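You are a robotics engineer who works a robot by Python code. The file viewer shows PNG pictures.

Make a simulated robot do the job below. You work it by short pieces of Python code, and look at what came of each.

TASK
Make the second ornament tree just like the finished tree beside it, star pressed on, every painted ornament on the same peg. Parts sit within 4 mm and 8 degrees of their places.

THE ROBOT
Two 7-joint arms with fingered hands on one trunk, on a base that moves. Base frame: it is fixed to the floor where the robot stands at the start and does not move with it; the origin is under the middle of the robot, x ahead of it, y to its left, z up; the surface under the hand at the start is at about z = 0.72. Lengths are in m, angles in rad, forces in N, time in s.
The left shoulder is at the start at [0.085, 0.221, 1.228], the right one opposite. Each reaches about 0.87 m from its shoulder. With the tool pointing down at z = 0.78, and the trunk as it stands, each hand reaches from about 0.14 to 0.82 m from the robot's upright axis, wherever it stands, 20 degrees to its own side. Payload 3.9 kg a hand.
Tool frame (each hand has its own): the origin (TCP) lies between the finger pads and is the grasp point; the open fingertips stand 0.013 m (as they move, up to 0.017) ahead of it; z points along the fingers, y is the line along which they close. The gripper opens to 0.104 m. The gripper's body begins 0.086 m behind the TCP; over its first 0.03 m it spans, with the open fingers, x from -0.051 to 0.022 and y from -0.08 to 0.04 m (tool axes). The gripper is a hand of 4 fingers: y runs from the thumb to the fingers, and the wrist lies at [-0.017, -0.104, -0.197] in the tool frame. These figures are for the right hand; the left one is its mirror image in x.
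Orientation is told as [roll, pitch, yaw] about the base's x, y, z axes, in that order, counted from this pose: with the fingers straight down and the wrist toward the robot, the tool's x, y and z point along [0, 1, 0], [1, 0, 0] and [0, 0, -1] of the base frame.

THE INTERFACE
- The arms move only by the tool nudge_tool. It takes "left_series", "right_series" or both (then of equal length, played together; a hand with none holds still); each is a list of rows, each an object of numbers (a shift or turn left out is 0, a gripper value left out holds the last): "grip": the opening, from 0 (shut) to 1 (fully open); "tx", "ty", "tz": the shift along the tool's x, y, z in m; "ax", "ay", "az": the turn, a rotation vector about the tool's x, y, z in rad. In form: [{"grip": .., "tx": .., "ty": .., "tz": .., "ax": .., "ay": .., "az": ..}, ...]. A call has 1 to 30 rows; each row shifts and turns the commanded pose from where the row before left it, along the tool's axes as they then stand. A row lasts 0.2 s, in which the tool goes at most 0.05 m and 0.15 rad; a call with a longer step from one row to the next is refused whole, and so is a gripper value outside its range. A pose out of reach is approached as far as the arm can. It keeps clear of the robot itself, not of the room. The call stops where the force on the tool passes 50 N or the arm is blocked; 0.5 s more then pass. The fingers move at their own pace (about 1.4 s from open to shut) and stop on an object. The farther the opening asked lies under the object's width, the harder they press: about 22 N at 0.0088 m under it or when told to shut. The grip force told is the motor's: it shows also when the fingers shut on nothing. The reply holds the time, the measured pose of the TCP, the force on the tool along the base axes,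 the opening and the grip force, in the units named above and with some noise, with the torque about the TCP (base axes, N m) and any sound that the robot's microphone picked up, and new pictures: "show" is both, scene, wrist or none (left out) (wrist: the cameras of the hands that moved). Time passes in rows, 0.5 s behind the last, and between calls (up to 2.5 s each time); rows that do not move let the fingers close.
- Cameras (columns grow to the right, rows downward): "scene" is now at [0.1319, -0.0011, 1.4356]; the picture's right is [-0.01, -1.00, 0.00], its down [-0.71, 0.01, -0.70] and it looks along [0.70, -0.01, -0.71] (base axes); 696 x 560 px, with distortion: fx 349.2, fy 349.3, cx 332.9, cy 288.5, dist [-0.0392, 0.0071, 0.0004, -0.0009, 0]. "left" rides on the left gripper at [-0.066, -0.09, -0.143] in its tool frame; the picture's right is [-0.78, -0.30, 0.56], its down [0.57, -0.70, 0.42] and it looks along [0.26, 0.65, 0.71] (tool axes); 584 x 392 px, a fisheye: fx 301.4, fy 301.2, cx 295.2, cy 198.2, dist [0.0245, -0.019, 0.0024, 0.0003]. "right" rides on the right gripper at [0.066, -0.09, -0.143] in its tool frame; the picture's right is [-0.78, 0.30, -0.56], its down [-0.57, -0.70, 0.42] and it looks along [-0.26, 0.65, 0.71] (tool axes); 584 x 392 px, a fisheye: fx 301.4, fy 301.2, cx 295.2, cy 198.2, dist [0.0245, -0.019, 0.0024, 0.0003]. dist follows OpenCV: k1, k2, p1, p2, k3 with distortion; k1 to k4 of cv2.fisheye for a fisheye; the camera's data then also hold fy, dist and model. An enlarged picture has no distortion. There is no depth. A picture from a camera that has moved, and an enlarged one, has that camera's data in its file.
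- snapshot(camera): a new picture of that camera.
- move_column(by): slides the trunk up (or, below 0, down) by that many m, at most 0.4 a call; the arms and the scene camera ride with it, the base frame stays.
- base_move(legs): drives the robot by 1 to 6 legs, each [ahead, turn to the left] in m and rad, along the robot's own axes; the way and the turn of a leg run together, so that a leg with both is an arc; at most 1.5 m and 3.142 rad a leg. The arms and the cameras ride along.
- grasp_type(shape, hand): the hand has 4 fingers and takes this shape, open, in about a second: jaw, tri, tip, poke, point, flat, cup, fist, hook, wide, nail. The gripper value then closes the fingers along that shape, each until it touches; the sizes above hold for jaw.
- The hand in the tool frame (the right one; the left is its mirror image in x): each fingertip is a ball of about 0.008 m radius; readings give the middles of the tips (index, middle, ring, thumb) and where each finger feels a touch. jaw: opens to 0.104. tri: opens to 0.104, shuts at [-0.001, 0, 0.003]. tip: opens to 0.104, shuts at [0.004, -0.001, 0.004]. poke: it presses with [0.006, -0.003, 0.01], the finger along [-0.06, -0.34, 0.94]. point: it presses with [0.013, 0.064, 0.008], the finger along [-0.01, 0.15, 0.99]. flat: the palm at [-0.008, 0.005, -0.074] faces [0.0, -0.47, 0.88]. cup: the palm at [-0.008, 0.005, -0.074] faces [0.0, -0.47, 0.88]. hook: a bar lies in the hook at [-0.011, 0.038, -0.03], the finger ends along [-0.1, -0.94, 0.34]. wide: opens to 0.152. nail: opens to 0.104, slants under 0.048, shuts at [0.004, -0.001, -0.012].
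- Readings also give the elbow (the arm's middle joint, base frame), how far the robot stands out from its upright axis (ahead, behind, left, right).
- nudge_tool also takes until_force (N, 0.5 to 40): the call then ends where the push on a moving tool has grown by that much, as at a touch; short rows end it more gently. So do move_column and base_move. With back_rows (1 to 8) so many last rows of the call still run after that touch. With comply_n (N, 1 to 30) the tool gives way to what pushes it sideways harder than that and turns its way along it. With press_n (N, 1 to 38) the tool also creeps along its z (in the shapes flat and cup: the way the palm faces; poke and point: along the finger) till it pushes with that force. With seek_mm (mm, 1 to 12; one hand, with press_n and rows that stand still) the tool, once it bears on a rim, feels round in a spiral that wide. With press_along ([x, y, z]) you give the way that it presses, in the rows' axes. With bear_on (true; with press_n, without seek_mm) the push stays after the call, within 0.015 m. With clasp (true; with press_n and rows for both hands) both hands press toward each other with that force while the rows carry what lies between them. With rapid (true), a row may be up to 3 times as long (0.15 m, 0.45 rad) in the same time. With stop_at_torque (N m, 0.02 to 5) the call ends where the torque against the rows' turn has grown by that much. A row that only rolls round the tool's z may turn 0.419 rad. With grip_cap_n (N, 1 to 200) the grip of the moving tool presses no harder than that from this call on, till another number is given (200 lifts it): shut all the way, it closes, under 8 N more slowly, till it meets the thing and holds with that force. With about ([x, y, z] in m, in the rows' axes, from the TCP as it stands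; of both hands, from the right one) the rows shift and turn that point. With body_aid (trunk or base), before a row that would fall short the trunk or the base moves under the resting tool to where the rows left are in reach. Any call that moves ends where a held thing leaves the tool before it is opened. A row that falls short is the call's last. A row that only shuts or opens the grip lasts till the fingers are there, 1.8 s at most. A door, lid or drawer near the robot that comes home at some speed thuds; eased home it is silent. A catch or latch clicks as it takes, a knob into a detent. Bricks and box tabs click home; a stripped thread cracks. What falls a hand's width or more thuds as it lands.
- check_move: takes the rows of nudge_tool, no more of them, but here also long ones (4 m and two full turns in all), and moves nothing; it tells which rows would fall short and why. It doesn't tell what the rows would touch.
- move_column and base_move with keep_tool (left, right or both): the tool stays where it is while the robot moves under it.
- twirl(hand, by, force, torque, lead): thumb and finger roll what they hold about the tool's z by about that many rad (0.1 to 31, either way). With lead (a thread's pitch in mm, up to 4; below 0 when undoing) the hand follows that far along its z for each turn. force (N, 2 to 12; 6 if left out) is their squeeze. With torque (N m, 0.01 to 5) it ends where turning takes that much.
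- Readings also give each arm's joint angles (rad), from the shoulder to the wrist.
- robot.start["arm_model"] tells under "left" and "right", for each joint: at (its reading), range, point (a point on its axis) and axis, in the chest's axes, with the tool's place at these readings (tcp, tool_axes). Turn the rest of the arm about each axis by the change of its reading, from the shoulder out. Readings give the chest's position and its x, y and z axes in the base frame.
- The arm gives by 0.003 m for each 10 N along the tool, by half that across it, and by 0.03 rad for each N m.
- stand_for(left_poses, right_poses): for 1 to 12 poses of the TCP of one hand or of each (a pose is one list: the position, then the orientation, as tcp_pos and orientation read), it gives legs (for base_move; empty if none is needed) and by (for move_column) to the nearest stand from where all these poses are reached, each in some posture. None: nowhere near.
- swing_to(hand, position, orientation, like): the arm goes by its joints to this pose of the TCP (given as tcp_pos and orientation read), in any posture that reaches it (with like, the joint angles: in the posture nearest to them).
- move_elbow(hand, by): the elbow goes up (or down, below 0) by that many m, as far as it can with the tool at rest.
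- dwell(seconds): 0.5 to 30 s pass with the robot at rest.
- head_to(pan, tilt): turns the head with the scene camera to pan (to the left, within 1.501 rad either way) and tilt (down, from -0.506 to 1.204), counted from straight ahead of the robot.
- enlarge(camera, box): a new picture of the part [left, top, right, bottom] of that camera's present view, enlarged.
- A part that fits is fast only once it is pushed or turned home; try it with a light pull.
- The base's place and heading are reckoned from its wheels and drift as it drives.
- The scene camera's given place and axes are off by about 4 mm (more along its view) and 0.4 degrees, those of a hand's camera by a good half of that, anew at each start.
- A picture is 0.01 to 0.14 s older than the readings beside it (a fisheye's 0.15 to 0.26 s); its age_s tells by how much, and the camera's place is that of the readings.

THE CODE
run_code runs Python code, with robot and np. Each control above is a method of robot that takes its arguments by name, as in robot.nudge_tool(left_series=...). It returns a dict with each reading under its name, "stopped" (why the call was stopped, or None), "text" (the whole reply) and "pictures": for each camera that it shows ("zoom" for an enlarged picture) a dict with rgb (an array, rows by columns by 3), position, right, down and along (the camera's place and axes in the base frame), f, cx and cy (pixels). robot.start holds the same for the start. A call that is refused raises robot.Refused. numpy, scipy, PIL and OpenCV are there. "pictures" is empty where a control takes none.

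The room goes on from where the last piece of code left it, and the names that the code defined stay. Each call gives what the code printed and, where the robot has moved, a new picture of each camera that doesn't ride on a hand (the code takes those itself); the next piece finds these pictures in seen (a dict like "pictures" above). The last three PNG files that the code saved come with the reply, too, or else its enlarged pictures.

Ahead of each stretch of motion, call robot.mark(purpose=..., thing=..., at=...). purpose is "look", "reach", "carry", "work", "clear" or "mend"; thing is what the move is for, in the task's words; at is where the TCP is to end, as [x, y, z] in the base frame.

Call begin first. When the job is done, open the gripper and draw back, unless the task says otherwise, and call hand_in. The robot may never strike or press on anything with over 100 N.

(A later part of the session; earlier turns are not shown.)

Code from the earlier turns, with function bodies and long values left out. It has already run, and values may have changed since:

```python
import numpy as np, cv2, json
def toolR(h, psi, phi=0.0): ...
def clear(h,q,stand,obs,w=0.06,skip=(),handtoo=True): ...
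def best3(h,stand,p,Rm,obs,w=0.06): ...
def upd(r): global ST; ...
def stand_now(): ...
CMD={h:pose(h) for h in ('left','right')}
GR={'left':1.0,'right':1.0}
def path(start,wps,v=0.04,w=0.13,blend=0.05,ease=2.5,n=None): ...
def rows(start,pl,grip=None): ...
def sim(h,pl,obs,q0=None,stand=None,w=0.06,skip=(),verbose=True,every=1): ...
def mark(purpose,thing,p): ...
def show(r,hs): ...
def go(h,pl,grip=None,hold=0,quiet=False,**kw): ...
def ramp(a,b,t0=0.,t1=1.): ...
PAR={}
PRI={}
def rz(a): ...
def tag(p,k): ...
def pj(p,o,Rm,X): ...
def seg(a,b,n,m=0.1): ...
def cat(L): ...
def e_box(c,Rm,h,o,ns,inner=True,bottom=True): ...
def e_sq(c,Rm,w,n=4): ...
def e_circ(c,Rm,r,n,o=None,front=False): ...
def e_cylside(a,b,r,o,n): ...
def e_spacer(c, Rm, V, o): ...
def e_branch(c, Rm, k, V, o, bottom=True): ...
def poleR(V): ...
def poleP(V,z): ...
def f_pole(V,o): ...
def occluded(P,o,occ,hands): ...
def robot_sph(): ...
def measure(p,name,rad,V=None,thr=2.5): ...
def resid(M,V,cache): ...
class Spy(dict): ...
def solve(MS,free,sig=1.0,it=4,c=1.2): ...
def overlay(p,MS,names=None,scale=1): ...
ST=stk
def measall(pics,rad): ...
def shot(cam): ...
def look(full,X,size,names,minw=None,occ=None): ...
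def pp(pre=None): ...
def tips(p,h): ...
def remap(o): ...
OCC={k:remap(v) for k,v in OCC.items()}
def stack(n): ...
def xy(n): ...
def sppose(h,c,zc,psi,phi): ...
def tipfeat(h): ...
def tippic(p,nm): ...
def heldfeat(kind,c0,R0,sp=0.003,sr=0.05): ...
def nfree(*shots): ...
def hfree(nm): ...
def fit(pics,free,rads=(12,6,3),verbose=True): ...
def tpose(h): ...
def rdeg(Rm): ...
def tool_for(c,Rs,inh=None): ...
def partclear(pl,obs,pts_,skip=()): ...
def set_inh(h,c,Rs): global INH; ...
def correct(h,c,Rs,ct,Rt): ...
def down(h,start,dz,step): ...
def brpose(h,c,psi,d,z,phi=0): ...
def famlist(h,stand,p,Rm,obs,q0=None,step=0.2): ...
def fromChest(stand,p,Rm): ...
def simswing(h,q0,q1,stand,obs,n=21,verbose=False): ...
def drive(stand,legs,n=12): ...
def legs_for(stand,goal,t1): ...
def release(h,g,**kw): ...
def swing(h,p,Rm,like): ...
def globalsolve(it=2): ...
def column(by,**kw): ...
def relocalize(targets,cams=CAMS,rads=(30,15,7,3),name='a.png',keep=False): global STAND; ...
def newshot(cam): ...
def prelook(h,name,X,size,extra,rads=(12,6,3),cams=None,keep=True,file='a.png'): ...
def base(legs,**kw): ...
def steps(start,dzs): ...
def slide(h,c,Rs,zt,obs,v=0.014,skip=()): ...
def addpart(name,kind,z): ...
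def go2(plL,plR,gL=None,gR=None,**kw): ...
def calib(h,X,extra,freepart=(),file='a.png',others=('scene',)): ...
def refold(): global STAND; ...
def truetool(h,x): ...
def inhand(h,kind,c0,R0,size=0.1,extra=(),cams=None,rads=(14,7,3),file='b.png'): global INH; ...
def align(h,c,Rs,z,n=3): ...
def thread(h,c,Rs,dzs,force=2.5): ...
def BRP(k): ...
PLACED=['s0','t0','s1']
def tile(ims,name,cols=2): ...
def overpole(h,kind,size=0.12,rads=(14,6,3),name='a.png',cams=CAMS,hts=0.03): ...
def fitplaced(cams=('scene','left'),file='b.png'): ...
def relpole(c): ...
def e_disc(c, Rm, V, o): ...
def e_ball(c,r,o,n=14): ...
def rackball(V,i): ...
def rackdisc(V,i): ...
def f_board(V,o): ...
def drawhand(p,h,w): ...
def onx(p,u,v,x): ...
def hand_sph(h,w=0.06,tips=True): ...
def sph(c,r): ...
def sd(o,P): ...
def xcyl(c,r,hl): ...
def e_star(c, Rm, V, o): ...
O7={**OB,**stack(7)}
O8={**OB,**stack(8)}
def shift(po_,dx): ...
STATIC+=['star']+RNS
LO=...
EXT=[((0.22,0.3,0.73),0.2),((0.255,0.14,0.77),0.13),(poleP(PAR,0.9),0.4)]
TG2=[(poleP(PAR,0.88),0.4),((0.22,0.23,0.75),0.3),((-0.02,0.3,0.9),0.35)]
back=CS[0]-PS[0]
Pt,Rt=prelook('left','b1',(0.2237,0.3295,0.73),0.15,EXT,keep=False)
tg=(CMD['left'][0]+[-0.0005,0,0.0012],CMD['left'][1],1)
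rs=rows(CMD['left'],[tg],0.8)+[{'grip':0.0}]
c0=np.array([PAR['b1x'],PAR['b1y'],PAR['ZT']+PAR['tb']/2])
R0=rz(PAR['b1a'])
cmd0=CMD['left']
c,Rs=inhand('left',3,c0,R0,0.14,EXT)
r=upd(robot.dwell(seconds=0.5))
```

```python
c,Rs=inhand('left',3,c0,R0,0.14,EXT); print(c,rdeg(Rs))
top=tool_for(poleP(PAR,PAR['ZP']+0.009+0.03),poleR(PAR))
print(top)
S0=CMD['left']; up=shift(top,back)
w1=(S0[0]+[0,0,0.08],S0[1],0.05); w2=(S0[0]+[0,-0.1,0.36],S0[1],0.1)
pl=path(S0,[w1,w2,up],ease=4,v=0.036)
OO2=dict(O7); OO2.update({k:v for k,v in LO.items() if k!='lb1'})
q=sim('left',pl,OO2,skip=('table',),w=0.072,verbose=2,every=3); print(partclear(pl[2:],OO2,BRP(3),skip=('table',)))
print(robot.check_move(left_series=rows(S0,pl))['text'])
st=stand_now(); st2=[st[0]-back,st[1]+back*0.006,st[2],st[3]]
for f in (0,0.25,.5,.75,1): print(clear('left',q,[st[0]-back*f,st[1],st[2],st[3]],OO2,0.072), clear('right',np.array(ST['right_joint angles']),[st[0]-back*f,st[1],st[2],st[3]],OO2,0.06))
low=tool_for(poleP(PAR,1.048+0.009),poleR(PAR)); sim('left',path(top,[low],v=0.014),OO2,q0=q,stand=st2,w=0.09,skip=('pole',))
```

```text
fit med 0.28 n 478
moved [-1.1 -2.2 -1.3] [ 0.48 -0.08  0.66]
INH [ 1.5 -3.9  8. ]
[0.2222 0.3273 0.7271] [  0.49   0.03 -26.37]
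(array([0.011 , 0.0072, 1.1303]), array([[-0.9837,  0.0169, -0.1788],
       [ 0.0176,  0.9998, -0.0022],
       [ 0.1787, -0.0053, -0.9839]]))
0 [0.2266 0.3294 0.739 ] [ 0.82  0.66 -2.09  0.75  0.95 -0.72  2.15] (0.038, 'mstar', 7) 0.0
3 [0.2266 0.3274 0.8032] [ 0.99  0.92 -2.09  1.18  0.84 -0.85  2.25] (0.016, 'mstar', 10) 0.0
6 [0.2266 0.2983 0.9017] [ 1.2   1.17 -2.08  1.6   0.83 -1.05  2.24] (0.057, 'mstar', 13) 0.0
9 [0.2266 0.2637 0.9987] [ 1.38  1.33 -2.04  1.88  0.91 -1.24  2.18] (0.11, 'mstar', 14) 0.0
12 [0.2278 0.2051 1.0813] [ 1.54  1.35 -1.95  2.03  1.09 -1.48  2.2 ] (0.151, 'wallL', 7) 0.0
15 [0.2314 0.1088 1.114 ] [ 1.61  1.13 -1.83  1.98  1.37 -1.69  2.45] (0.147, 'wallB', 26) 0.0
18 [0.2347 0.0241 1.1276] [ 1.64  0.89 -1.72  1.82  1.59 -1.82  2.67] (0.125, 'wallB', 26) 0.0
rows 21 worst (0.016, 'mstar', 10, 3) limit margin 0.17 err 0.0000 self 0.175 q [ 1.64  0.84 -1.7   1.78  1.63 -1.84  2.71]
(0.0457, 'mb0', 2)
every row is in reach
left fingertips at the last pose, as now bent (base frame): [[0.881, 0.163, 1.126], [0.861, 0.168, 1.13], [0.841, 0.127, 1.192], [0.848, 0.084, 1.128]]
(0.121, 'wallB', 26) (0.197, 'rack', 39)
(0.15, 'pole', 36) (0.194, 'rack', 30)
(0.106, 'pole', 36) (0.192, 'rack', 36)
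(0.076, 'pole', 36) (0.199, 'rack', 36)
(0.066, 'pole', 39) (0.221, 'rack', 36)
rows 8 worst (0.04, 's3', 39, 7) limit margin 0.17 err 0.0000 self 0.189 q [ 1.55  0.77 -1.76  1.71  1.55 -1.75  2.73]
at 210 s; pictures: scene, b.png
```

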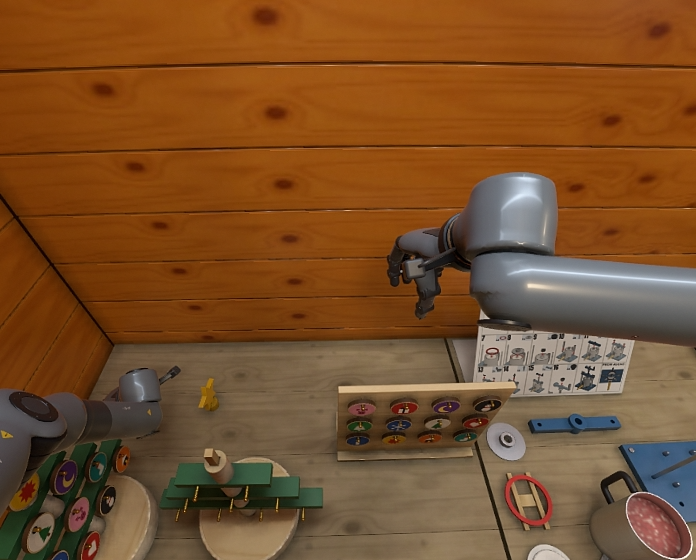

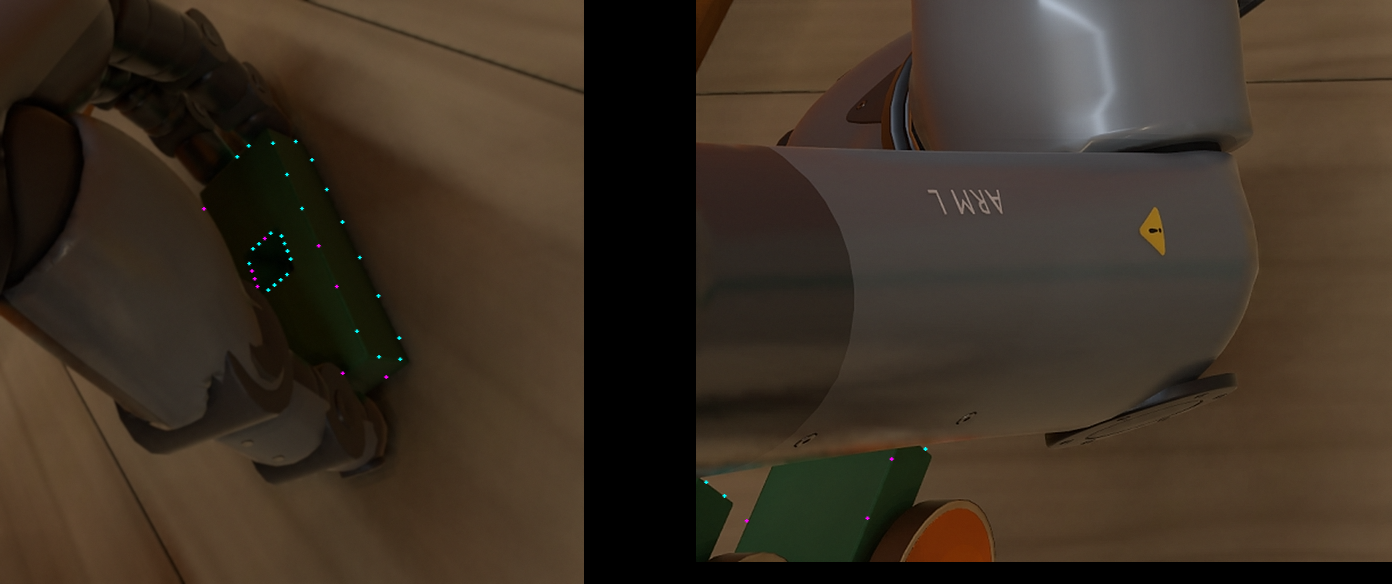

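```python
w1=(S0[0]+[0.003,-0.008,0.03],S0[1],0.02); w2=(S0[0]+[0.02,-0.085,0.14],S0[1],0.06); w3=(S0[0]+[0.01,-0.15,0.34],S0[1],0.1)
pl=path(S0,[w1,w2,w3,up],ease=4,v=0.034)
q=sim('left',pl,OO2,skip=('table',),w=0.072,verbose=2,every=2); print(partclear(pl[1:],OO2,BRP(3),skip=('table',)))
print(robot.check_move(left_series=rows(S0,pl))['text'])
```

```text
0 [0.227  0.3283 0.7387] [ 0.82  0.66 -2.09  0.75  0.96 -0.72  2.15] (0.039, 'mstar', 7) 0.0
2 [0.2306 0.3167 0.7703] [ 0.92  0.79 -2.09  1.    0.88 -0.81  2.23] (0.031, 'mstar', 10) 0.0
4 [0.2385 0.281  0.8223] [ 1.05  0.91 -2.07  1.29  0.86 -0.96  2.28] (0.042, 'mstar', 10) 0.0
6 [0.2441 0.2465 0.8803] [ 1.18  1.01 -2.05  1.52  0.88 -1.1   2.28] (0.073, 'mstar', 10) 0.0
8 [0.2432 0.222  0.9435] [ 1.3   1.12 -2.03  1.72  0.92 -1.23  2.27] (0.107, 'mstar', 10) 0.0
10 [0.24   0.1994 1.0074] [ 1.41  1.21 -1.99  1.89  0.98 -1.36  2.25] (0.145, 'mstar', 10) 0.0
12 [0.2374 0.1609 1.0627] [ 1.51  1.21 -1.92  1.98  1.12 -1.51  2.29] (0.163, 'wallB', 26) 0.0
14 [0.2361 0.1039 1.0987] [ 1.58  1.1  -1.82  1.96  1.32 -1.67  2.43] (0.148, 'wallB', 26) 0.0
16 [0.2357 0.0435 1.1186] [ 1.61  0.94 -1.74  1.86  1.51 -1.79  2.6 ] (0.131, 'wallB', 26) 0.0
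18 [0.2354 0.0112 1.129 ] [ 1.63  0.86 -1.69  1.79  1.61 -1.85  2.7 ] (0.122, 'wallB', 26) 0.0
rows 20 worst (0.031, 'mstar', 10, 2) limit margin 0.16 err 0.0000 self 0.175 q [ 1.63  0.85 -1.69  1.78  1.62 -1.85  2.71]
(0.0612, 'mb0', 3)
every row is in reach
left fingertips at the last pose, as now bent (base frame): [[0.88, 0.163, 1.126], [0.861, 0.168, 1.13], [0.841, 0.127, 1.192], [0.848, 0.085, 1.128]]
at 210 s; pictures: scene
```

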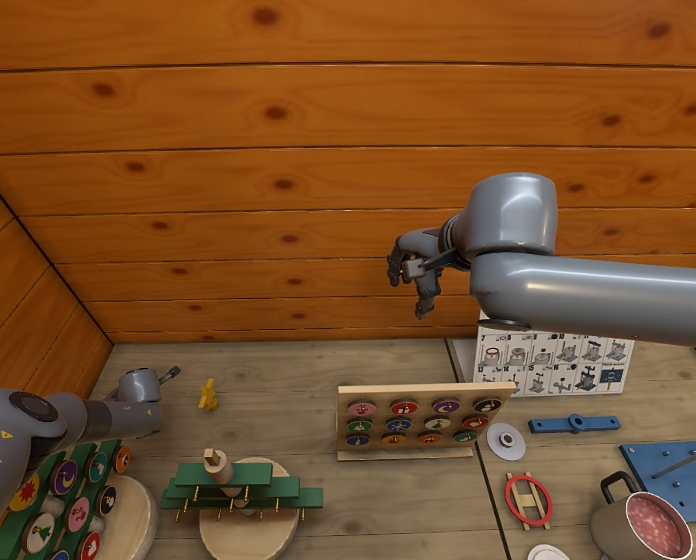

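```python
mark('carry','one-peg branch',tool_for(poleP(PAR,1.048+0.009),poleR(PAR))[0])
r=go('left',pl)
assert not r.get('stopped') and ST['left_finger_force']>5
r=base([[-back,0]])
assert not r.get('stopped')
tg=tool_for(poleP(PAR,PAR['ZP']+0.009+0.012),poleR(PAR))
go('left',path(CMD['left'],[tg],n=4))
relocalize(TG2)
c,Rs,pics,M=overpole('left',3,name='b.png')
```

```text
left p [0.2326 0.0093 1.1315] dp mm [-2.8  2.1  1.2] dR deg [-0.15  0.19 -0.58] F [-0.2  0.   0.1] w 0.0698 grip 15.7 q [1.731, 0.848, -1.799, 1.803, 1.682, -1.772, 2.697]
  > left_touch: [[-0.0096, 0.0332, 0.0037], [0.0107, 0.0328, 0.0042], -, [0.0009, -0.0385, 0.0039]]
left p [0.0054 0.0095 1.1324] dp mm [0. 0. 0.] dR deg [0. 0. 0.] F [ 0.6 -0.4  0.3] w 0.0697 grip 16.8 q [1.73, 0.848, -1.798, 1.799, 1.688, -1.773, 2.702]
right p [-0.0403 -0.288   1.2081] dp mm [0. 0. 0.] dR deg [0. 0. 0.] F [ 0.4 -0.6 -0.2] w 0.0528 grip 0.0 q [1.087, 1.445, -1.077, 2.492, 0.977, -1.168, 1.189]
  > left_touch: [[-0.0095, 0.0332, 0.0045], [0.0117, 0.0324, 0.004], -, [0.0003, -0.0384, 0.0045]]
[-0.5276 -0.1599 -0.0061  1.3729]
left p [0.0095 0.0064 1.1117] dp mm [-1.5 -0.8 -0.6] dR deg [-0.21  0.25 -0.18] F [ 1.2  1.1 -0.4] w 0.0696 grip 15.6 q [1.696, 0.812, -1.808, 1.759, 1.662, -1.751, 2.7]
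  > left_touch: [[-0.0103, 0.032, 0.0035], [0.0119, 0.0324, 0.0038], -, [0.0006, -0.0404, 0.0044]]
fit med 0.37 n 2031
drift [np.float64(0.1), np.float64(0.2), np.float64(0.8)] [array([-0. , -0. , -0.9, -0.7,  0.6,  0.2]), array([ 1. , -0.5,  1.2, -0.9, -1. ,  1.1]), array([ 0.2,  0.9,  0.5, -0.6, -0.7,  0.2])]
stand [-0.5272 -0.1602 -0.0052  1.3729]
fit med 0.39 n 2594
part rel pole top mm [ 1.02 -0.19 22.81] rot deg [-0.48 -1.71 -0.92] sig [0.2, 0.2, 0.2, 2.9, 4.5, 2.1] pole moved [-0.1, -0.2]
at 218 s; pictures: scene, a.png, b.png
```

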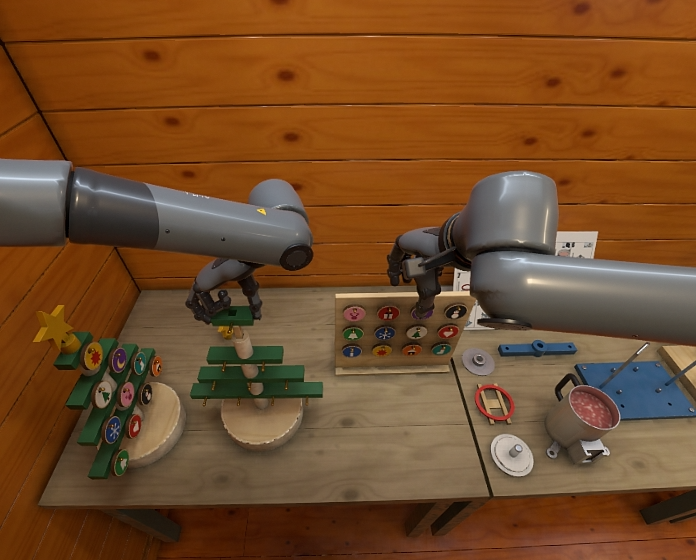

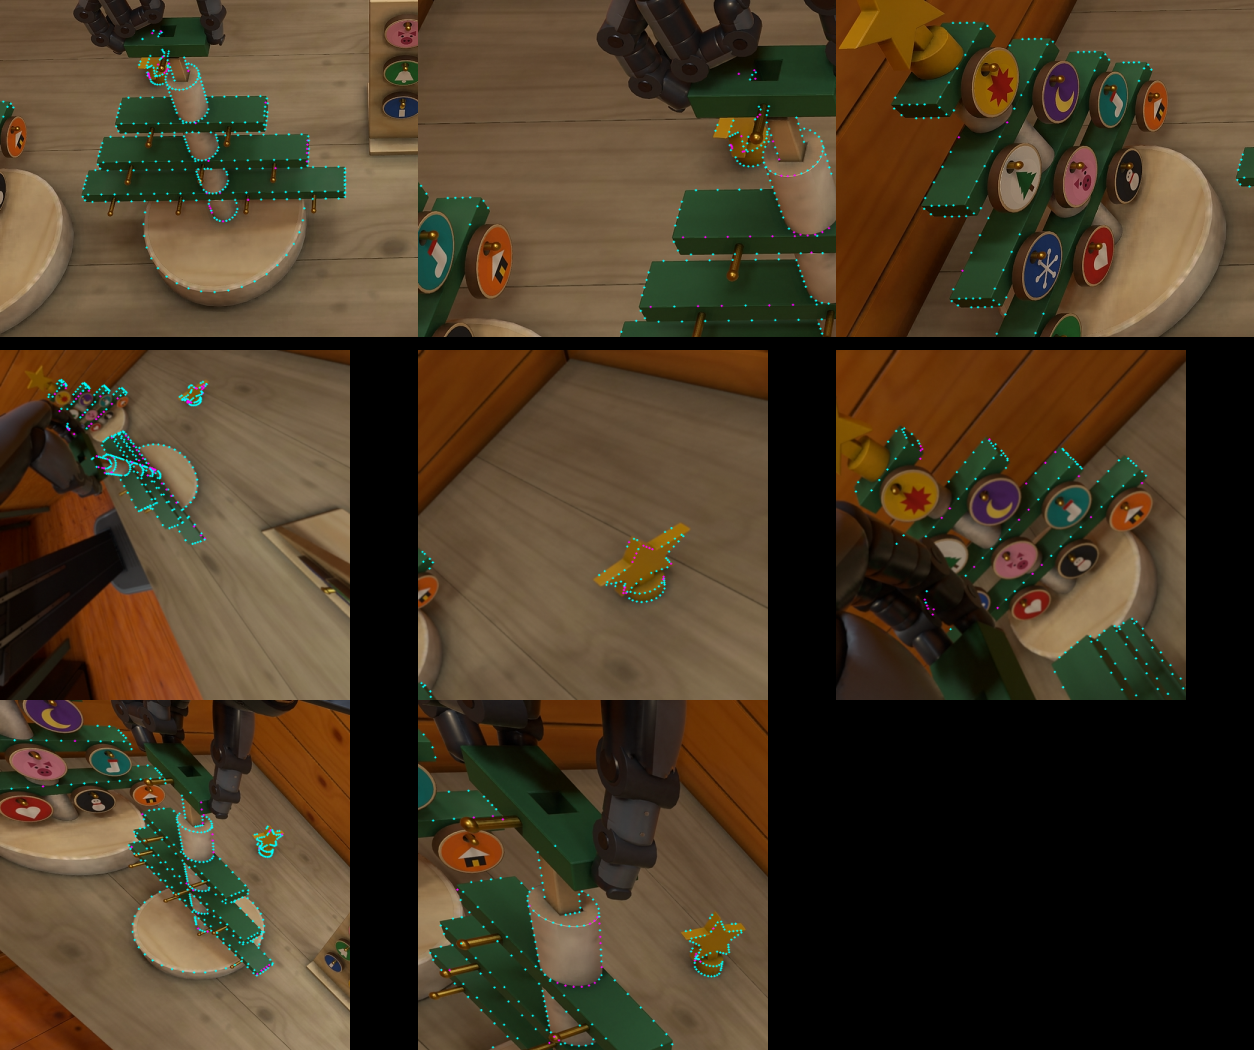

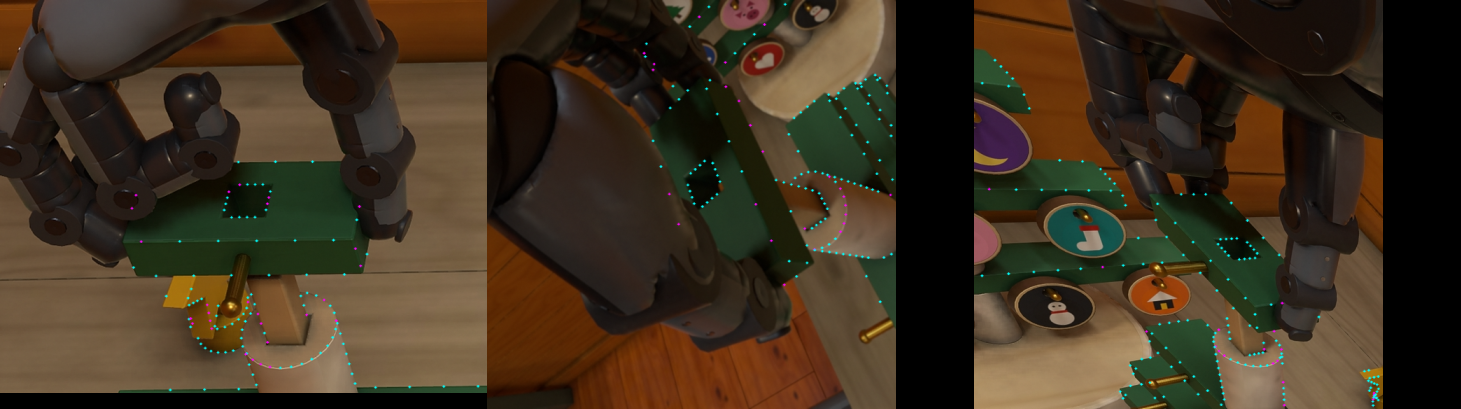

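```python
align('left',c,Rs,PAR['ZP']+0.00885+0.0035)
c,Rs,pics,M=overpole('left',3,name='b.png',rads=(8,4,3))
```

```text
left p [0.0111 0.0083 1.1029] dp mm [2.4 1.6 1.7] dR deg [ 0.11 -0.51  0.16] F [ 1.  -0.9  0.7] w 0.0696 grip 15.6 q [1.676, 0.784, -1.812, 1.719, 1.672, -1.758, 2.697]
  > left_touch: [[-0.0106, 0.0318, 0.0032], [0.0111, 0.0326, 0.0041], -, [0.0001, -0.0399, 0.0014]]
fit med 0.37 n 2570
part rel pole top mm [-0.03  0.37 12.67] rot deg [ 0.26 -0.19  0.28] sig [0.2, 0.2, 0.2, 3.0, 4.5, 2.1] pole moved [0.4, -0.1]
at 219 s; pictures: scene, b.png
```

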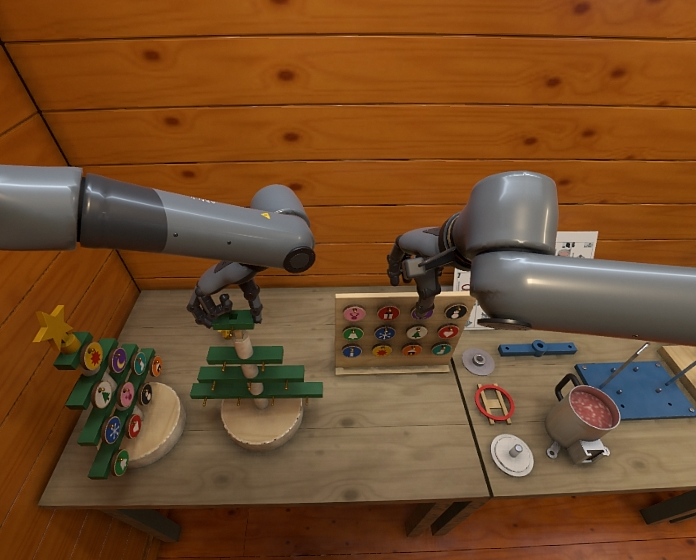

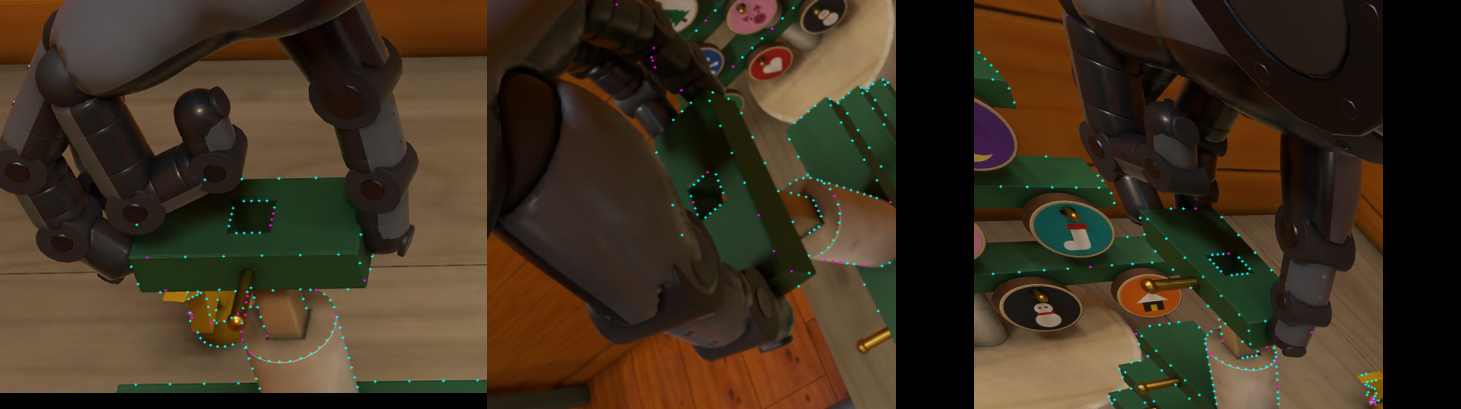

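```python
r=thread('left',c,Rs,[0.0015]*6+[0.002]+[0.003]*7+[0.002]+[0.0012]*6,force=2.2)
c,Rs,pics,M=overpole('left',3,name='b.png',rads=(8,4,3))
print(c)
```

```text
STOPPED: stopped in row 21 (left hand): the force on the tool changed by as much as was asked; the commanded pose now lies on the row's line, as far along as the tool got
left p [0.0116 0.0065 1.063 ] dp mm [0. 0. 0.] dR deg [0. 0. 0.] F [-0.4 -0.1  0.6] w 0.0693 grip 16.2 q [1.609, 0.737, -1.834, 1.674, 1.621, -1.71, 2.71]
  > left_touch: [[-0.0095, 0.0323, 0.0039], [0.0107, 0.0317, 0.0039], -, [0.0009, -0.0404, 0.0043]]
fit med 0.36 n 2242
part rel pole top mm [  0.24  -0.78 -26.8 ] rot deg [ 0.36 -0.73  0.39] sig [0.2, 0.2, 0.2, 3.2, 5.1, 2.1] pole moved [-0.1, 0.0]
[0.0083 0.0023 1.057 ]
at 224 s; pictures: scene, b.png
```

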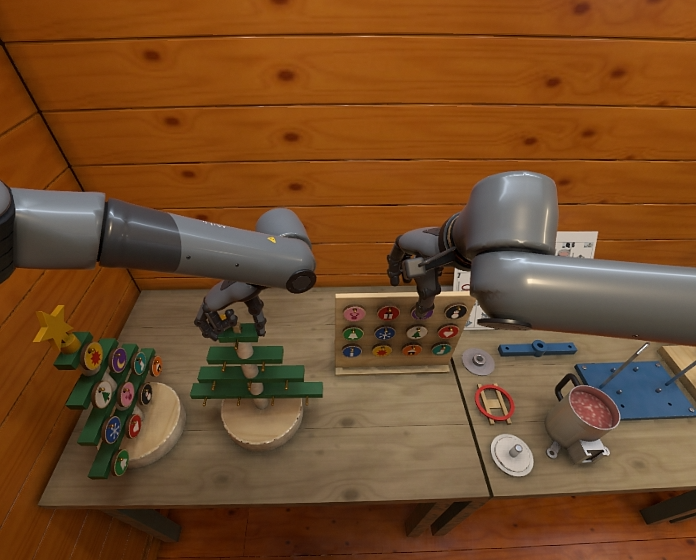

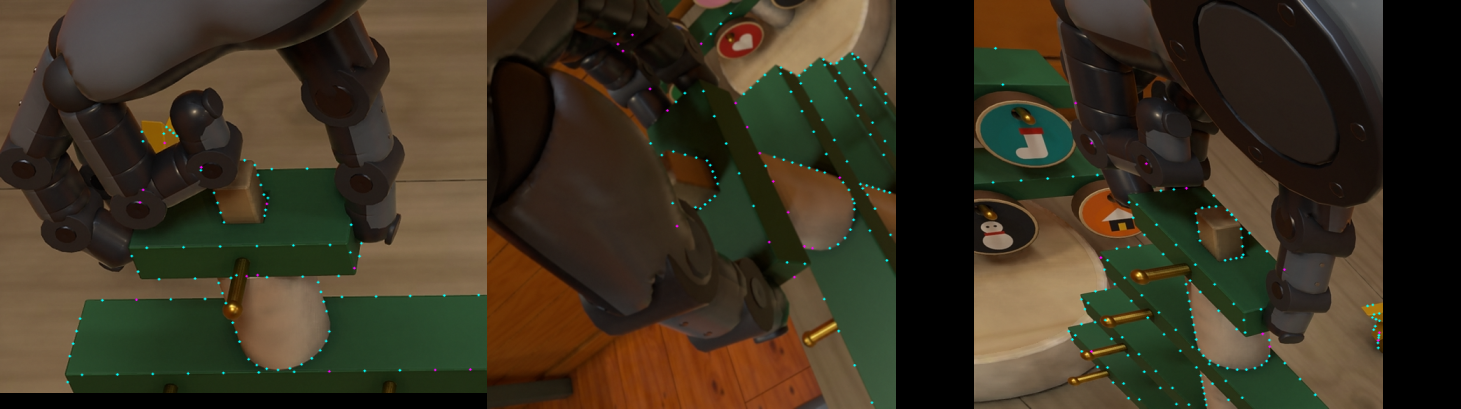

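```python
st=stand_now(); print(st)
OS=dict(O8); 
for dx in (0,0.06,0.12,0.18,0.224):
  for z in (1.25,1.31,1.373):
    out=[]
    for phi in (0,-20,-40,20):
        Rm=toolR('left',82.7,phi); p=np.array([PAR['stx'],PAR['sty'],PAR['ZT']+0.06])
        b=best3('left',[st[0]+dx,st[1],st[2],z],p,Rm,OS,w=0.04)
        out.append((phi,b[0],b[1]))
    print(dx,z,out)
print(toolR('left',82.7,-20))
```

```text
[np.float64(-0.5256291094225332), np.float64(-0.16155897441434278), np.float64(-0.00520200538865415), np.float64(1.372)]
0 1.25 [(0, -1, 0), (-20, -1, 0), (-40, -1, 0), (20, -1, 0)]
0 1.31 [(0, -1, 0), (-20, -1, 0), (-40, -1, 0), (20, -1, 0)]
0 1.373 [(0, -1, 0), (-20, -1, 0), (-40, -1, 0), (20, -1, 0)]
0.06 1.25 [(0, -1, 0), (-20, -1, 0), (-40, -1, 0), (20, -0.001, 0)]
0.06 1.31 [(0, -1, 0), (-20, -1, 0), (-40, -1, 0), (20, -1, 0)]
0.06 1.373 [(0, -1, 0), (-20, -1, 0), (-40, -1, 0), (20, -1, 0)]
0.12 1.25 [(0, 0.032, 6), (-20, -1, 0), (-40, -1, 0), (20, 0.011, 0)]
0.12 1.31 [(0, -0.016, 0), (-20, -1, 0), (-40, -1, 0), (20, 0.01, 0)]
0.12 1.373 [(0, -1, 0), (-20, -1, 0), (-40, -1, 0), (20, -0.02, 0)]
0.18 1.25 [(0, 0.069, 6), (-20, 0.065, 8), (-40, -1, 0), (20, 0.003, 0)]
0.18 1.31 [(0, 0.063, 8), (-20, -1, 0), (-40, -1, 0), (20, 0.013, 0)]
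0.18 1.373 [(0, 0.047, 6), (-20, -1, 0), (-40, -1, 0), (20, 0.011, 0)]
0.224 1.25 [(0, 0.054, 3), (-20, 0.098, 11), (-40, -1, 0), (20, -0.002, 0)]
0.224 1.31 [(0, 0.062, 7), (-20, 0.092, 10), (-40, -1, 0), (20, -0.0, 0)]
0.224 1.373 [(0, 0.071, 9), (-20, -1, 0), (-40, -1, 0), (20, 0.012, 0)]
[[-0.9321  0.1271 -0.3392]
 [ 0.1194  0.9919  0.0435]
 [ 0.342   0.     -0.9397]]
at 224 s; pictures: none, as the robot has not moved
```

```python
S0=CMD['left']; l1=(S0[0]+[0,0,0.06],S0[1])
OS=dict(O8); OS.update({k:v for k,v in LO.items() if k!='lb1'})
q=sim('left',path(S0,[l1],v=0.02),OS,w=0.09,skip=('b3','pole','s3'))
st=stand_now()
for f in (0,0.25,.5,.75,1): print(clear('left',q,[st[0]+back*f,st[1],st[2],st[3]],OS,0.09))
st2=[st[0]+back,st[1]-back*0.005,st[2],st[3]]
gs=(np.array([PAR['stx'],PAR['sty'],PAR['ZT']+0.06]),toolR('left',82.7,0))
pre=(gs[0]+[0,0,0.075],gs[1])
pl=path(shift(l1,back),[(gs[0]+[0,-0.01,0.25],gs[1],0.1),pre],ease=4,v=0.034)
q2=sim('left',pl,OS,q0=q,stand=st2,w=0.06,verbose=2,every=2)
q3=sim('left',path(pre,[gs],v=0.015),OS,q0=q2,stand=st2,w=0.04,skip=('lstar','lstar2'),verbose=2,every=2)
print({k:round(PAR[k],4) for k in ('Ro','Ri','zc','ts','rc','hc','stx','sty','sta')})
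```

```text
rows 6 worst (0.075, 'b2', 30, 0) limit margin 0.21 err 0.0000 self 0.184 q [ 1.7   0.81 -1.79  1.74  1.69 -1.79  2.69]
(0.062, 'b3', 30)
(0.072, 'b3', 36)
(0.098, 'b3', 36)
(0.141, 'b3', 36)
(0.115, 'wallB', 26)
0 [0.2365 0.0097 1.1206] [ 1.7   0.82 -1.79  1.75  1.68 -1.78  2.69] (0.116, 'wallB', 26) 0.0
2 [0.2406 0.035  1.1013] [ 1.67  0.88 -1.84  1.8   1.58 -1.71  2.68] (0.12, 'wallB', 26) 0.0
4 [0.248  0.082  1.0645] [ 1.61  0.98 -1.92  1.86  1.4  -1.58  2.67] (0.129, 'wallB', 26) 0.0
6 [0.2536 0.1187 1.0126] [ 1.52  1.   -2.01  1.84  1.23 -1.44  2.69] (0.136, 'wallB', 26) 0.0
8 [0.2556 0.1341 0.9506] [ 1.41  0.93 -2.05  1.72  1.13 -1.33  2.73] (0.121, 'b3', 20) 0.0
10 [0.2556 0.1377 0.8906] [ 1.3   0.82 -2.08  1.56  1.09 -1.24  2.75] (0.078, 'lstar2', 30) 0.0
12 [0.2556 0.1395 0.8585] [ 1.24  0.75 -2.09  1.45  1.07 -1.2   2.75] (0.049, 'lstar2', 30) 0.0
rows 14 worst (0.046, 'lstar2', 30, 13) limit margin 0.22 err 0.0000 self 0.185 q [ 1.23  0.74 -2.09  1.44  1.07 -1.19  2.75]
0 [0.2556 0.1397 0.8518] [ 1.22  0.74 -2.09  1.43  1.07 -1.19  2.75] (0.093, 'b3', 16) 0.0
2 [0.2556 0.1397 0.8304] [ 1.18  0.69 -2.09  1.34  1.07 -1.16  2.74] (0.087, 'b3', 16) 0.0
4 [0.2556 0.1397 0.8036] [ 1.12  0.62 -2.1   1.23  1.07 -1.12  2.73] (0.081, 'b3', 15) 0.0
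6 [0.2556 0.1397 0.7822] [ 1.07  0.55 -2.1   1.12  1.08 -1.09  2.7 ] (0.066, 'table', 36) 0.0
rows 8 worst (0.064, 'table', 36, 7) limit margin 0.26 err 0.0000 self 0.173 q [ 1.07  0.54 -2.1   1.1   1.08 -1.08  2.7 ]
{'Ro': np.float64(0.0399), 'Ri': np.float64(0.0184), 'zc': np.float64(0.0581), 'ts': np.float64(0.0115), 'rc': np.float64(0.0156), 'hc': np.float64(0.021), 'stx': np.float64(0.2556), 'sty': np.float64(0.1397), 'sta': np.float64(1.444)}
at 224 s; pictures: none, as the robot has not moved
```

```python
mark('clear','one-peg branch',l1[0])
release('left',0.84)
go('left',path(CMD['left'],[l1],v=0.02))
ks=addpart('t3',3,1.048); PLACED.append('t3')
fitplaced(cams=('scene','left','right'))
mark('reach','star',gs[0])
r=base([[back,0]])
```

```text
left p [0.0115 0.0064 1.0627] dp mm [-0.1 -0.1 -0.3] dR deg [ 0.11 -0.    0.  ] F [ 0.4 -0.6  0.4] w 0.0878 grip 0.1 q [1.609, 0.735, -1.834, 1.674, 1.621, -1.71, 2.71]
  > left_mean force: [0.07, 0.12, -0.1]
  > right_mean force: [0.02, 0.0, 0.12]
left p [0.0117 0.0061 1.1227] dp mm [ 0.1 -0.4 -0.3] dR deg [ 0.11 -0.    0.  ] F [ 0.  -0.4 -0.7] w 0.0878 grip 0.0 q [1.738, 0.798, -1.831, 1.733, 1.721, -1.761, 2.684]
fit med 0.31 n 2172
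s0x=8.4 s0y=2.9 s0z=770.9 s0a=-0.64d t0x=8.1 t0y=3.1 t0z=826.6 t0a=-0.54d s1x=7.7 s1y=3.8 s1z=843.9 s1a=-0.82d t1x=7.5 t1y=3.4 t1z=900.3 t1a=-0.51d s2x=8.1 s2y=3.8 s2z=917.8 s2a=-0.40d t2x=7.7 t2y=3.3 t2z=974.0 t2a=-0.67d s3x=8.6 s3y=2.9 s3z=991.8 s3a=-0.40d t3x=8.2 t3y=2.5 t3z=1047.8 t3a=-0.66d
left p [0.2367 0.004  1.1231] dp mm [0. 0. 0.] dR deg [0. 0. 0.] F [ 0.6 -0.2  0.1] w 0.0878 grip 0.2 q [1.738, 0.796, -1.831, 1.731, 1.721, -1.763, 2.684]
right p [ 0.1868 -0.2894  1.2083] dp mm [0. 0. 0.] dR deg [0. 0. 0.] F [-0.9 -1.   0.5] w 0.0528 grip 0.0 q [1.089, 1.445, -1.077, 2.492, 0.979, -1.168, 1.187]
[-0.3011 -0.1611 -0.0077  1.3729]
at 229 s; pictures: scene, b.png
```

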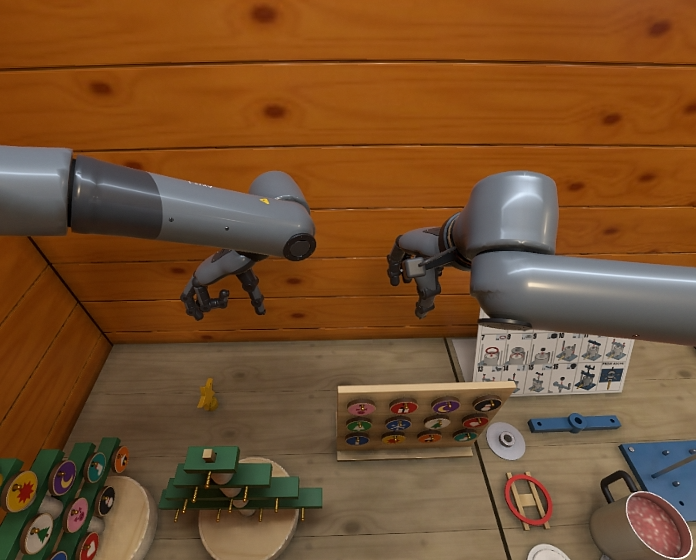

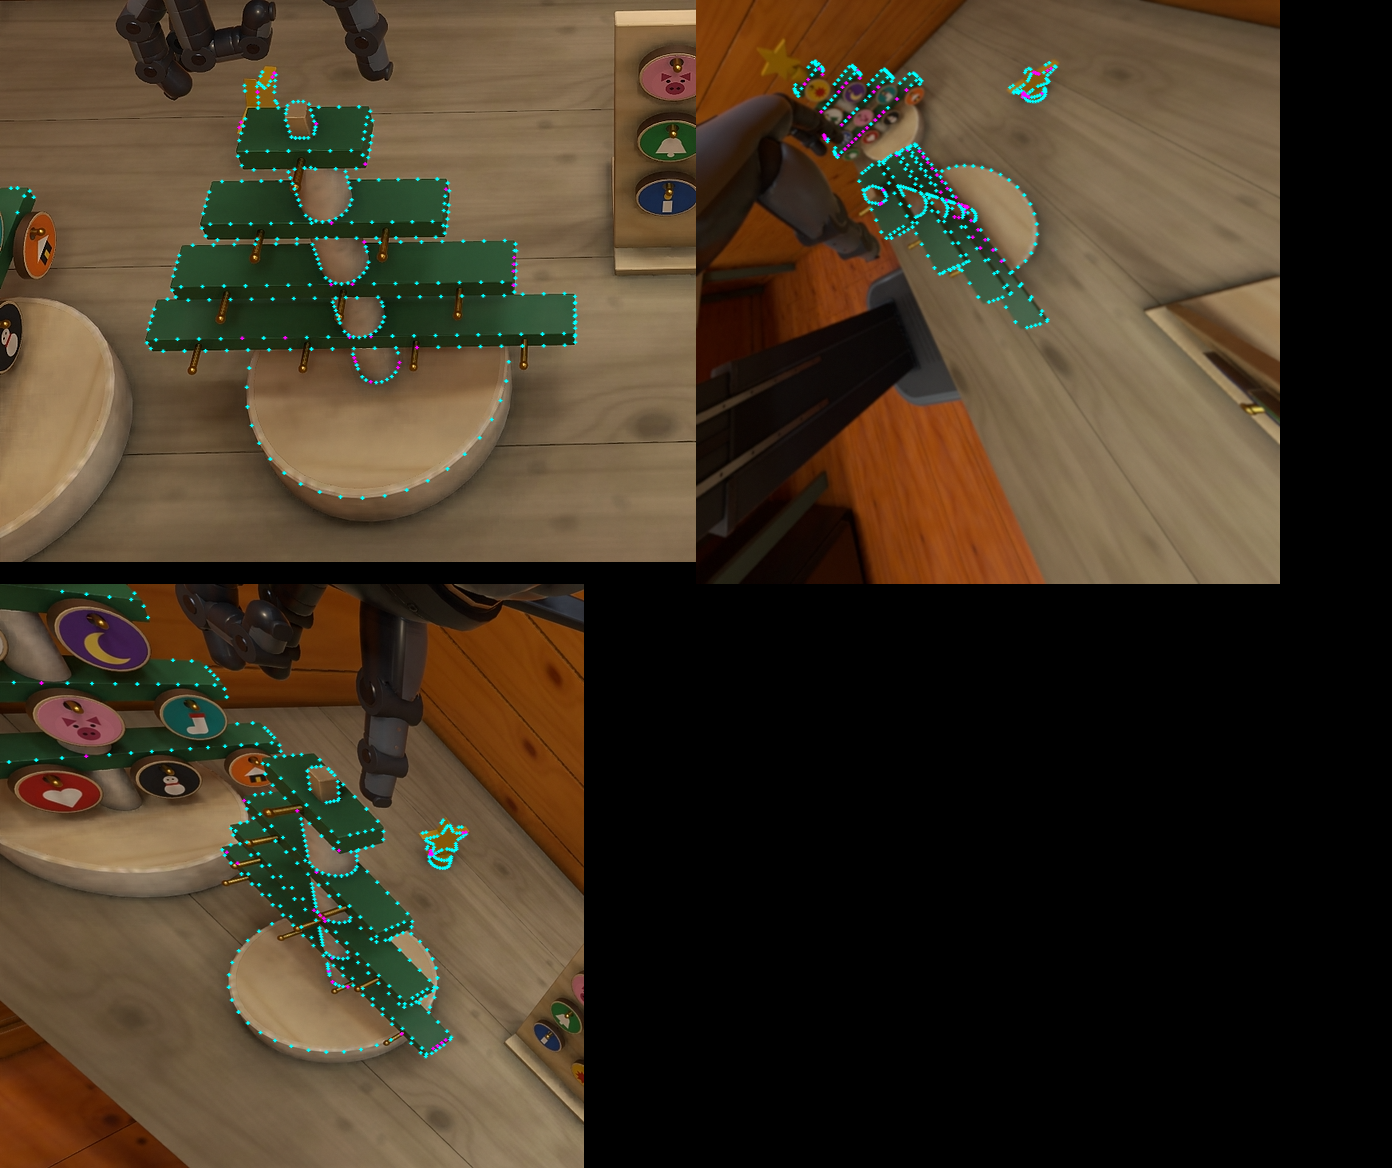

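```python
relocalize(TG2,name='b.png')
pl=path(CMD['left'],[(gs[0]+[0,-0.01,0.25],gs[1],0.1),pre],ease=4,v=0.034)
q2=sim('left',pl,OS,w=0.06)
assert min(clear('left',q2,stand_now(),OS)[0],1)>0.03
go('left',pl,grip=ramp(0.84,0.36,0.1,0.8))
EXS=[((-0.02,0.3,0.9),0.35),(poleP(PAR,0.9),0.4)]
Pt,Rt=prelook('left','star',(PAR['stx'],PAR['sty'],0.77),0.14,EXS)
```

```text
fit med 0.44 n 1104
drift [np.float64(0.2), np.float64(-0.9), np.float64(-0.5)] [array([ 0.1, -1. ,  0.5, -1.6, -0.3,  0.3]), array([ 0.7,  1.2,  1.7, -0.9,  0.1,  1.6]), array([-0.2,  0.1,  0.2, -0.5, -0.2, -0.1])]
stand [-0.301  -0.1618 -0.0082  1.3729]
rows 14 worst (0.046, 'lstar2', 30, 13) limit margin 0.24 err 0.0000 self 0.181 q [ 1.26  0.73 -2.13  1.44  1.1  -1.17  2.76]
left p [0.2564 0.1402 0.8539] dp mm [ 0.7  0.4 -0.6] dR deg [ 0.16 -0.14  0.04] F [ 0.4 -0.9 -0.4] w 0.0376 grip 0.0 q [1.206, 0.747, -2.061, 1.428, 1.054, -1.206, 2.74]
fit med 0.39 n 646
   left [-1.7 -0.4 -0.1  0.1 -2.2  0.5]
   scene [ 0.3 -0.1 -0.6 -0.8 -0.3  0.1]
true tool - cmd mm [-0.5  1.4  0.8] [ 0.24 -0.04  0.07]
at 232 s; pictures: scene, b.png, a.png
```

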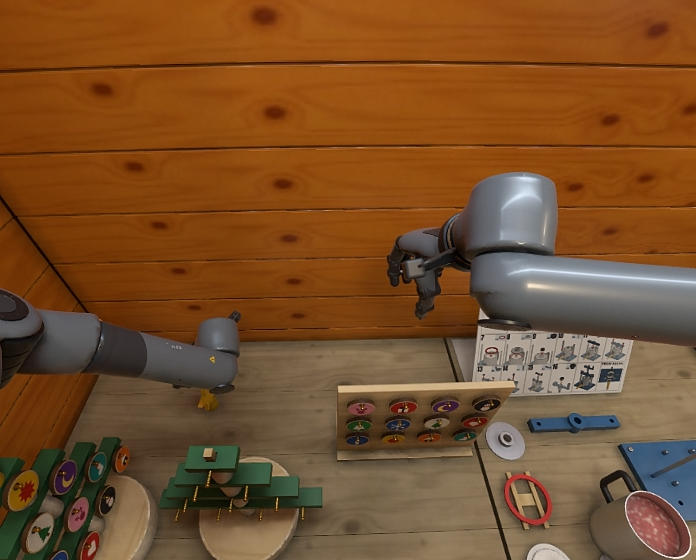

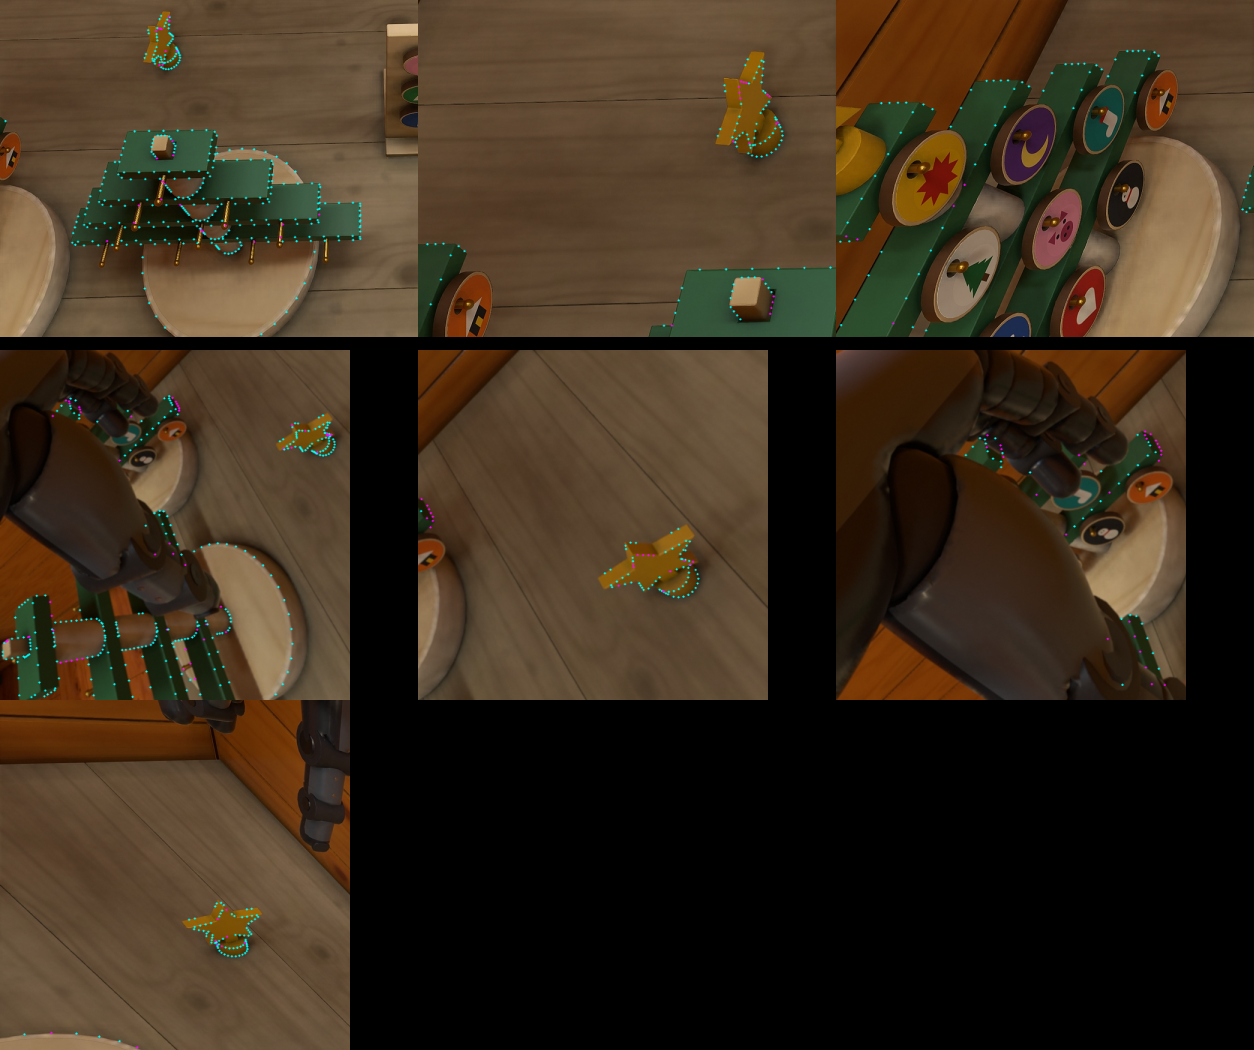

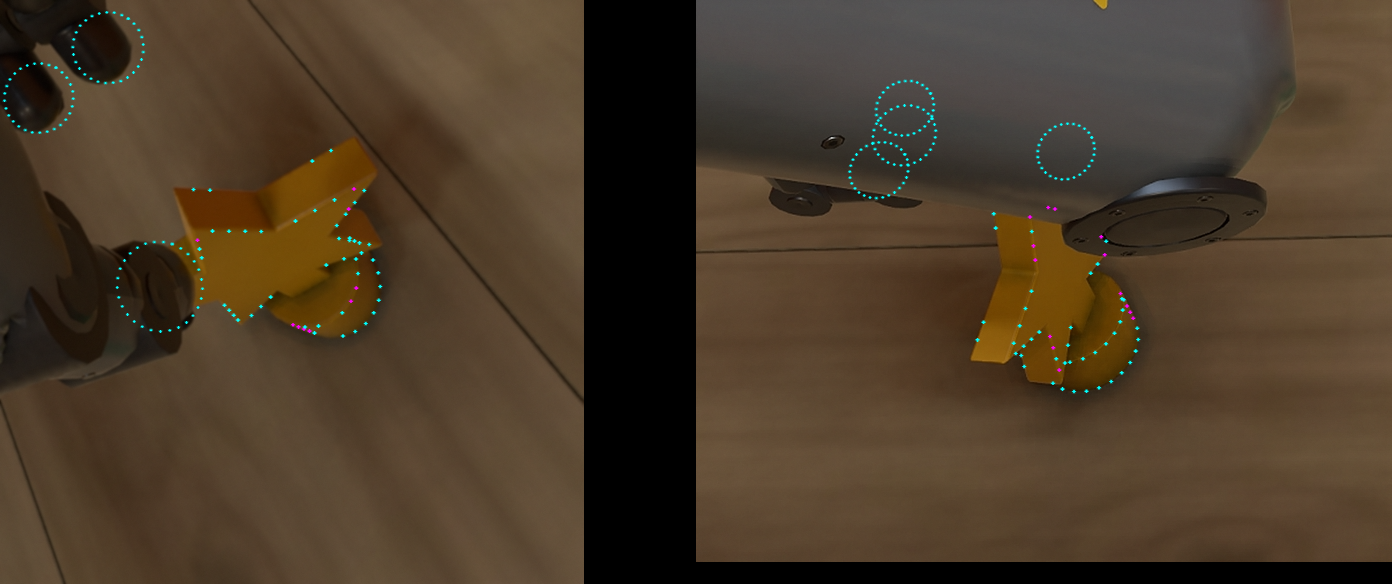

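```python
sh=[shot(c) for c in ('left','scene')]
pics=[look(x,(PAR['stx'],PAR['sty'],0.77),0.12,STATIC) for x in sh]+[look(sh[1],*e,STATIC) for e in EXS]
for k in ('stx','sty'): PRI[k]=(PAR[k],0.0005)
M,sg=fit(pics,nfree(*sh)+['stx','sty','sta'],(8,4,3)); print([(k,round(PAR[k],4),round(sg[k],4)) for k in ('stx','sty','sta')], np.degrees(PAR['sta']))
Pt,Rt=truetool('left',sh[0]); print(np.round((Pt-CMD['left'][0])*1000,1)); CMD['left']=(Pt,Rt)
gs=(np.array([PAR['stx'],PAR['sty'],PAR['ZT']+0.059]),toolR('left',np.degrees(PAR['sta']),0))
pl=path(CMD['left'],[(gs[0]+[0,0,0.045],gs[1],0.02),gs],v=0.013,ease=3)
r=go('left',pl,until_force=3)
Pt,Rt=prelook('left','star',(PAR['stx'],PAR['sty'],0.77),0.14,EXS,keep=False)
for ft in ST['left_fingertips']: print(np.round(1000*rz(PAR['sta']).T@(Pt+Rt@ft-[PAR['stx'],PAR['sty'],PAR['ZT']]),1))
```

```text
fit med 0.36 n 517
[('stx', np.float64(0.2559), np.float64(0.0002)), ('sty', np.float64(0.1397), np.float64(0.0002)), ('sta', np.float64(1.4445), np.float64(0.0048))] 82.76457382127118
[ 0.4  1.1 -0.3]
left p [0.2563 0.1386 0.7775] dp mm [ 0.4 -1.1 -1. ] dR deg [ 0.17 -0.02 -0.03] F [0.3 0.4 0.4] w 0.0376 grip 0.1 q [1.049, 0.546, -2.072, 1.093, 1.059, -1.1, 2.693]
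fit med 0.38 n 538
   left [-1.8  0.2  0.4 -0.5 -0.3  0.1]
   scene [ 0.1  0.3 -1.  -0.2 -0.2  0.3]
true tool - cmd mm [-1.2 -0.3 -0.3] [ 0.16  0.   -0.01]
[26.1 -8.2 55.2]
[25.8 12.4 55.2]
[ -7.3  30.7 113.3]
[-27.4   1.2  55.5]
at 236 s; pictures: scene, a.png
```

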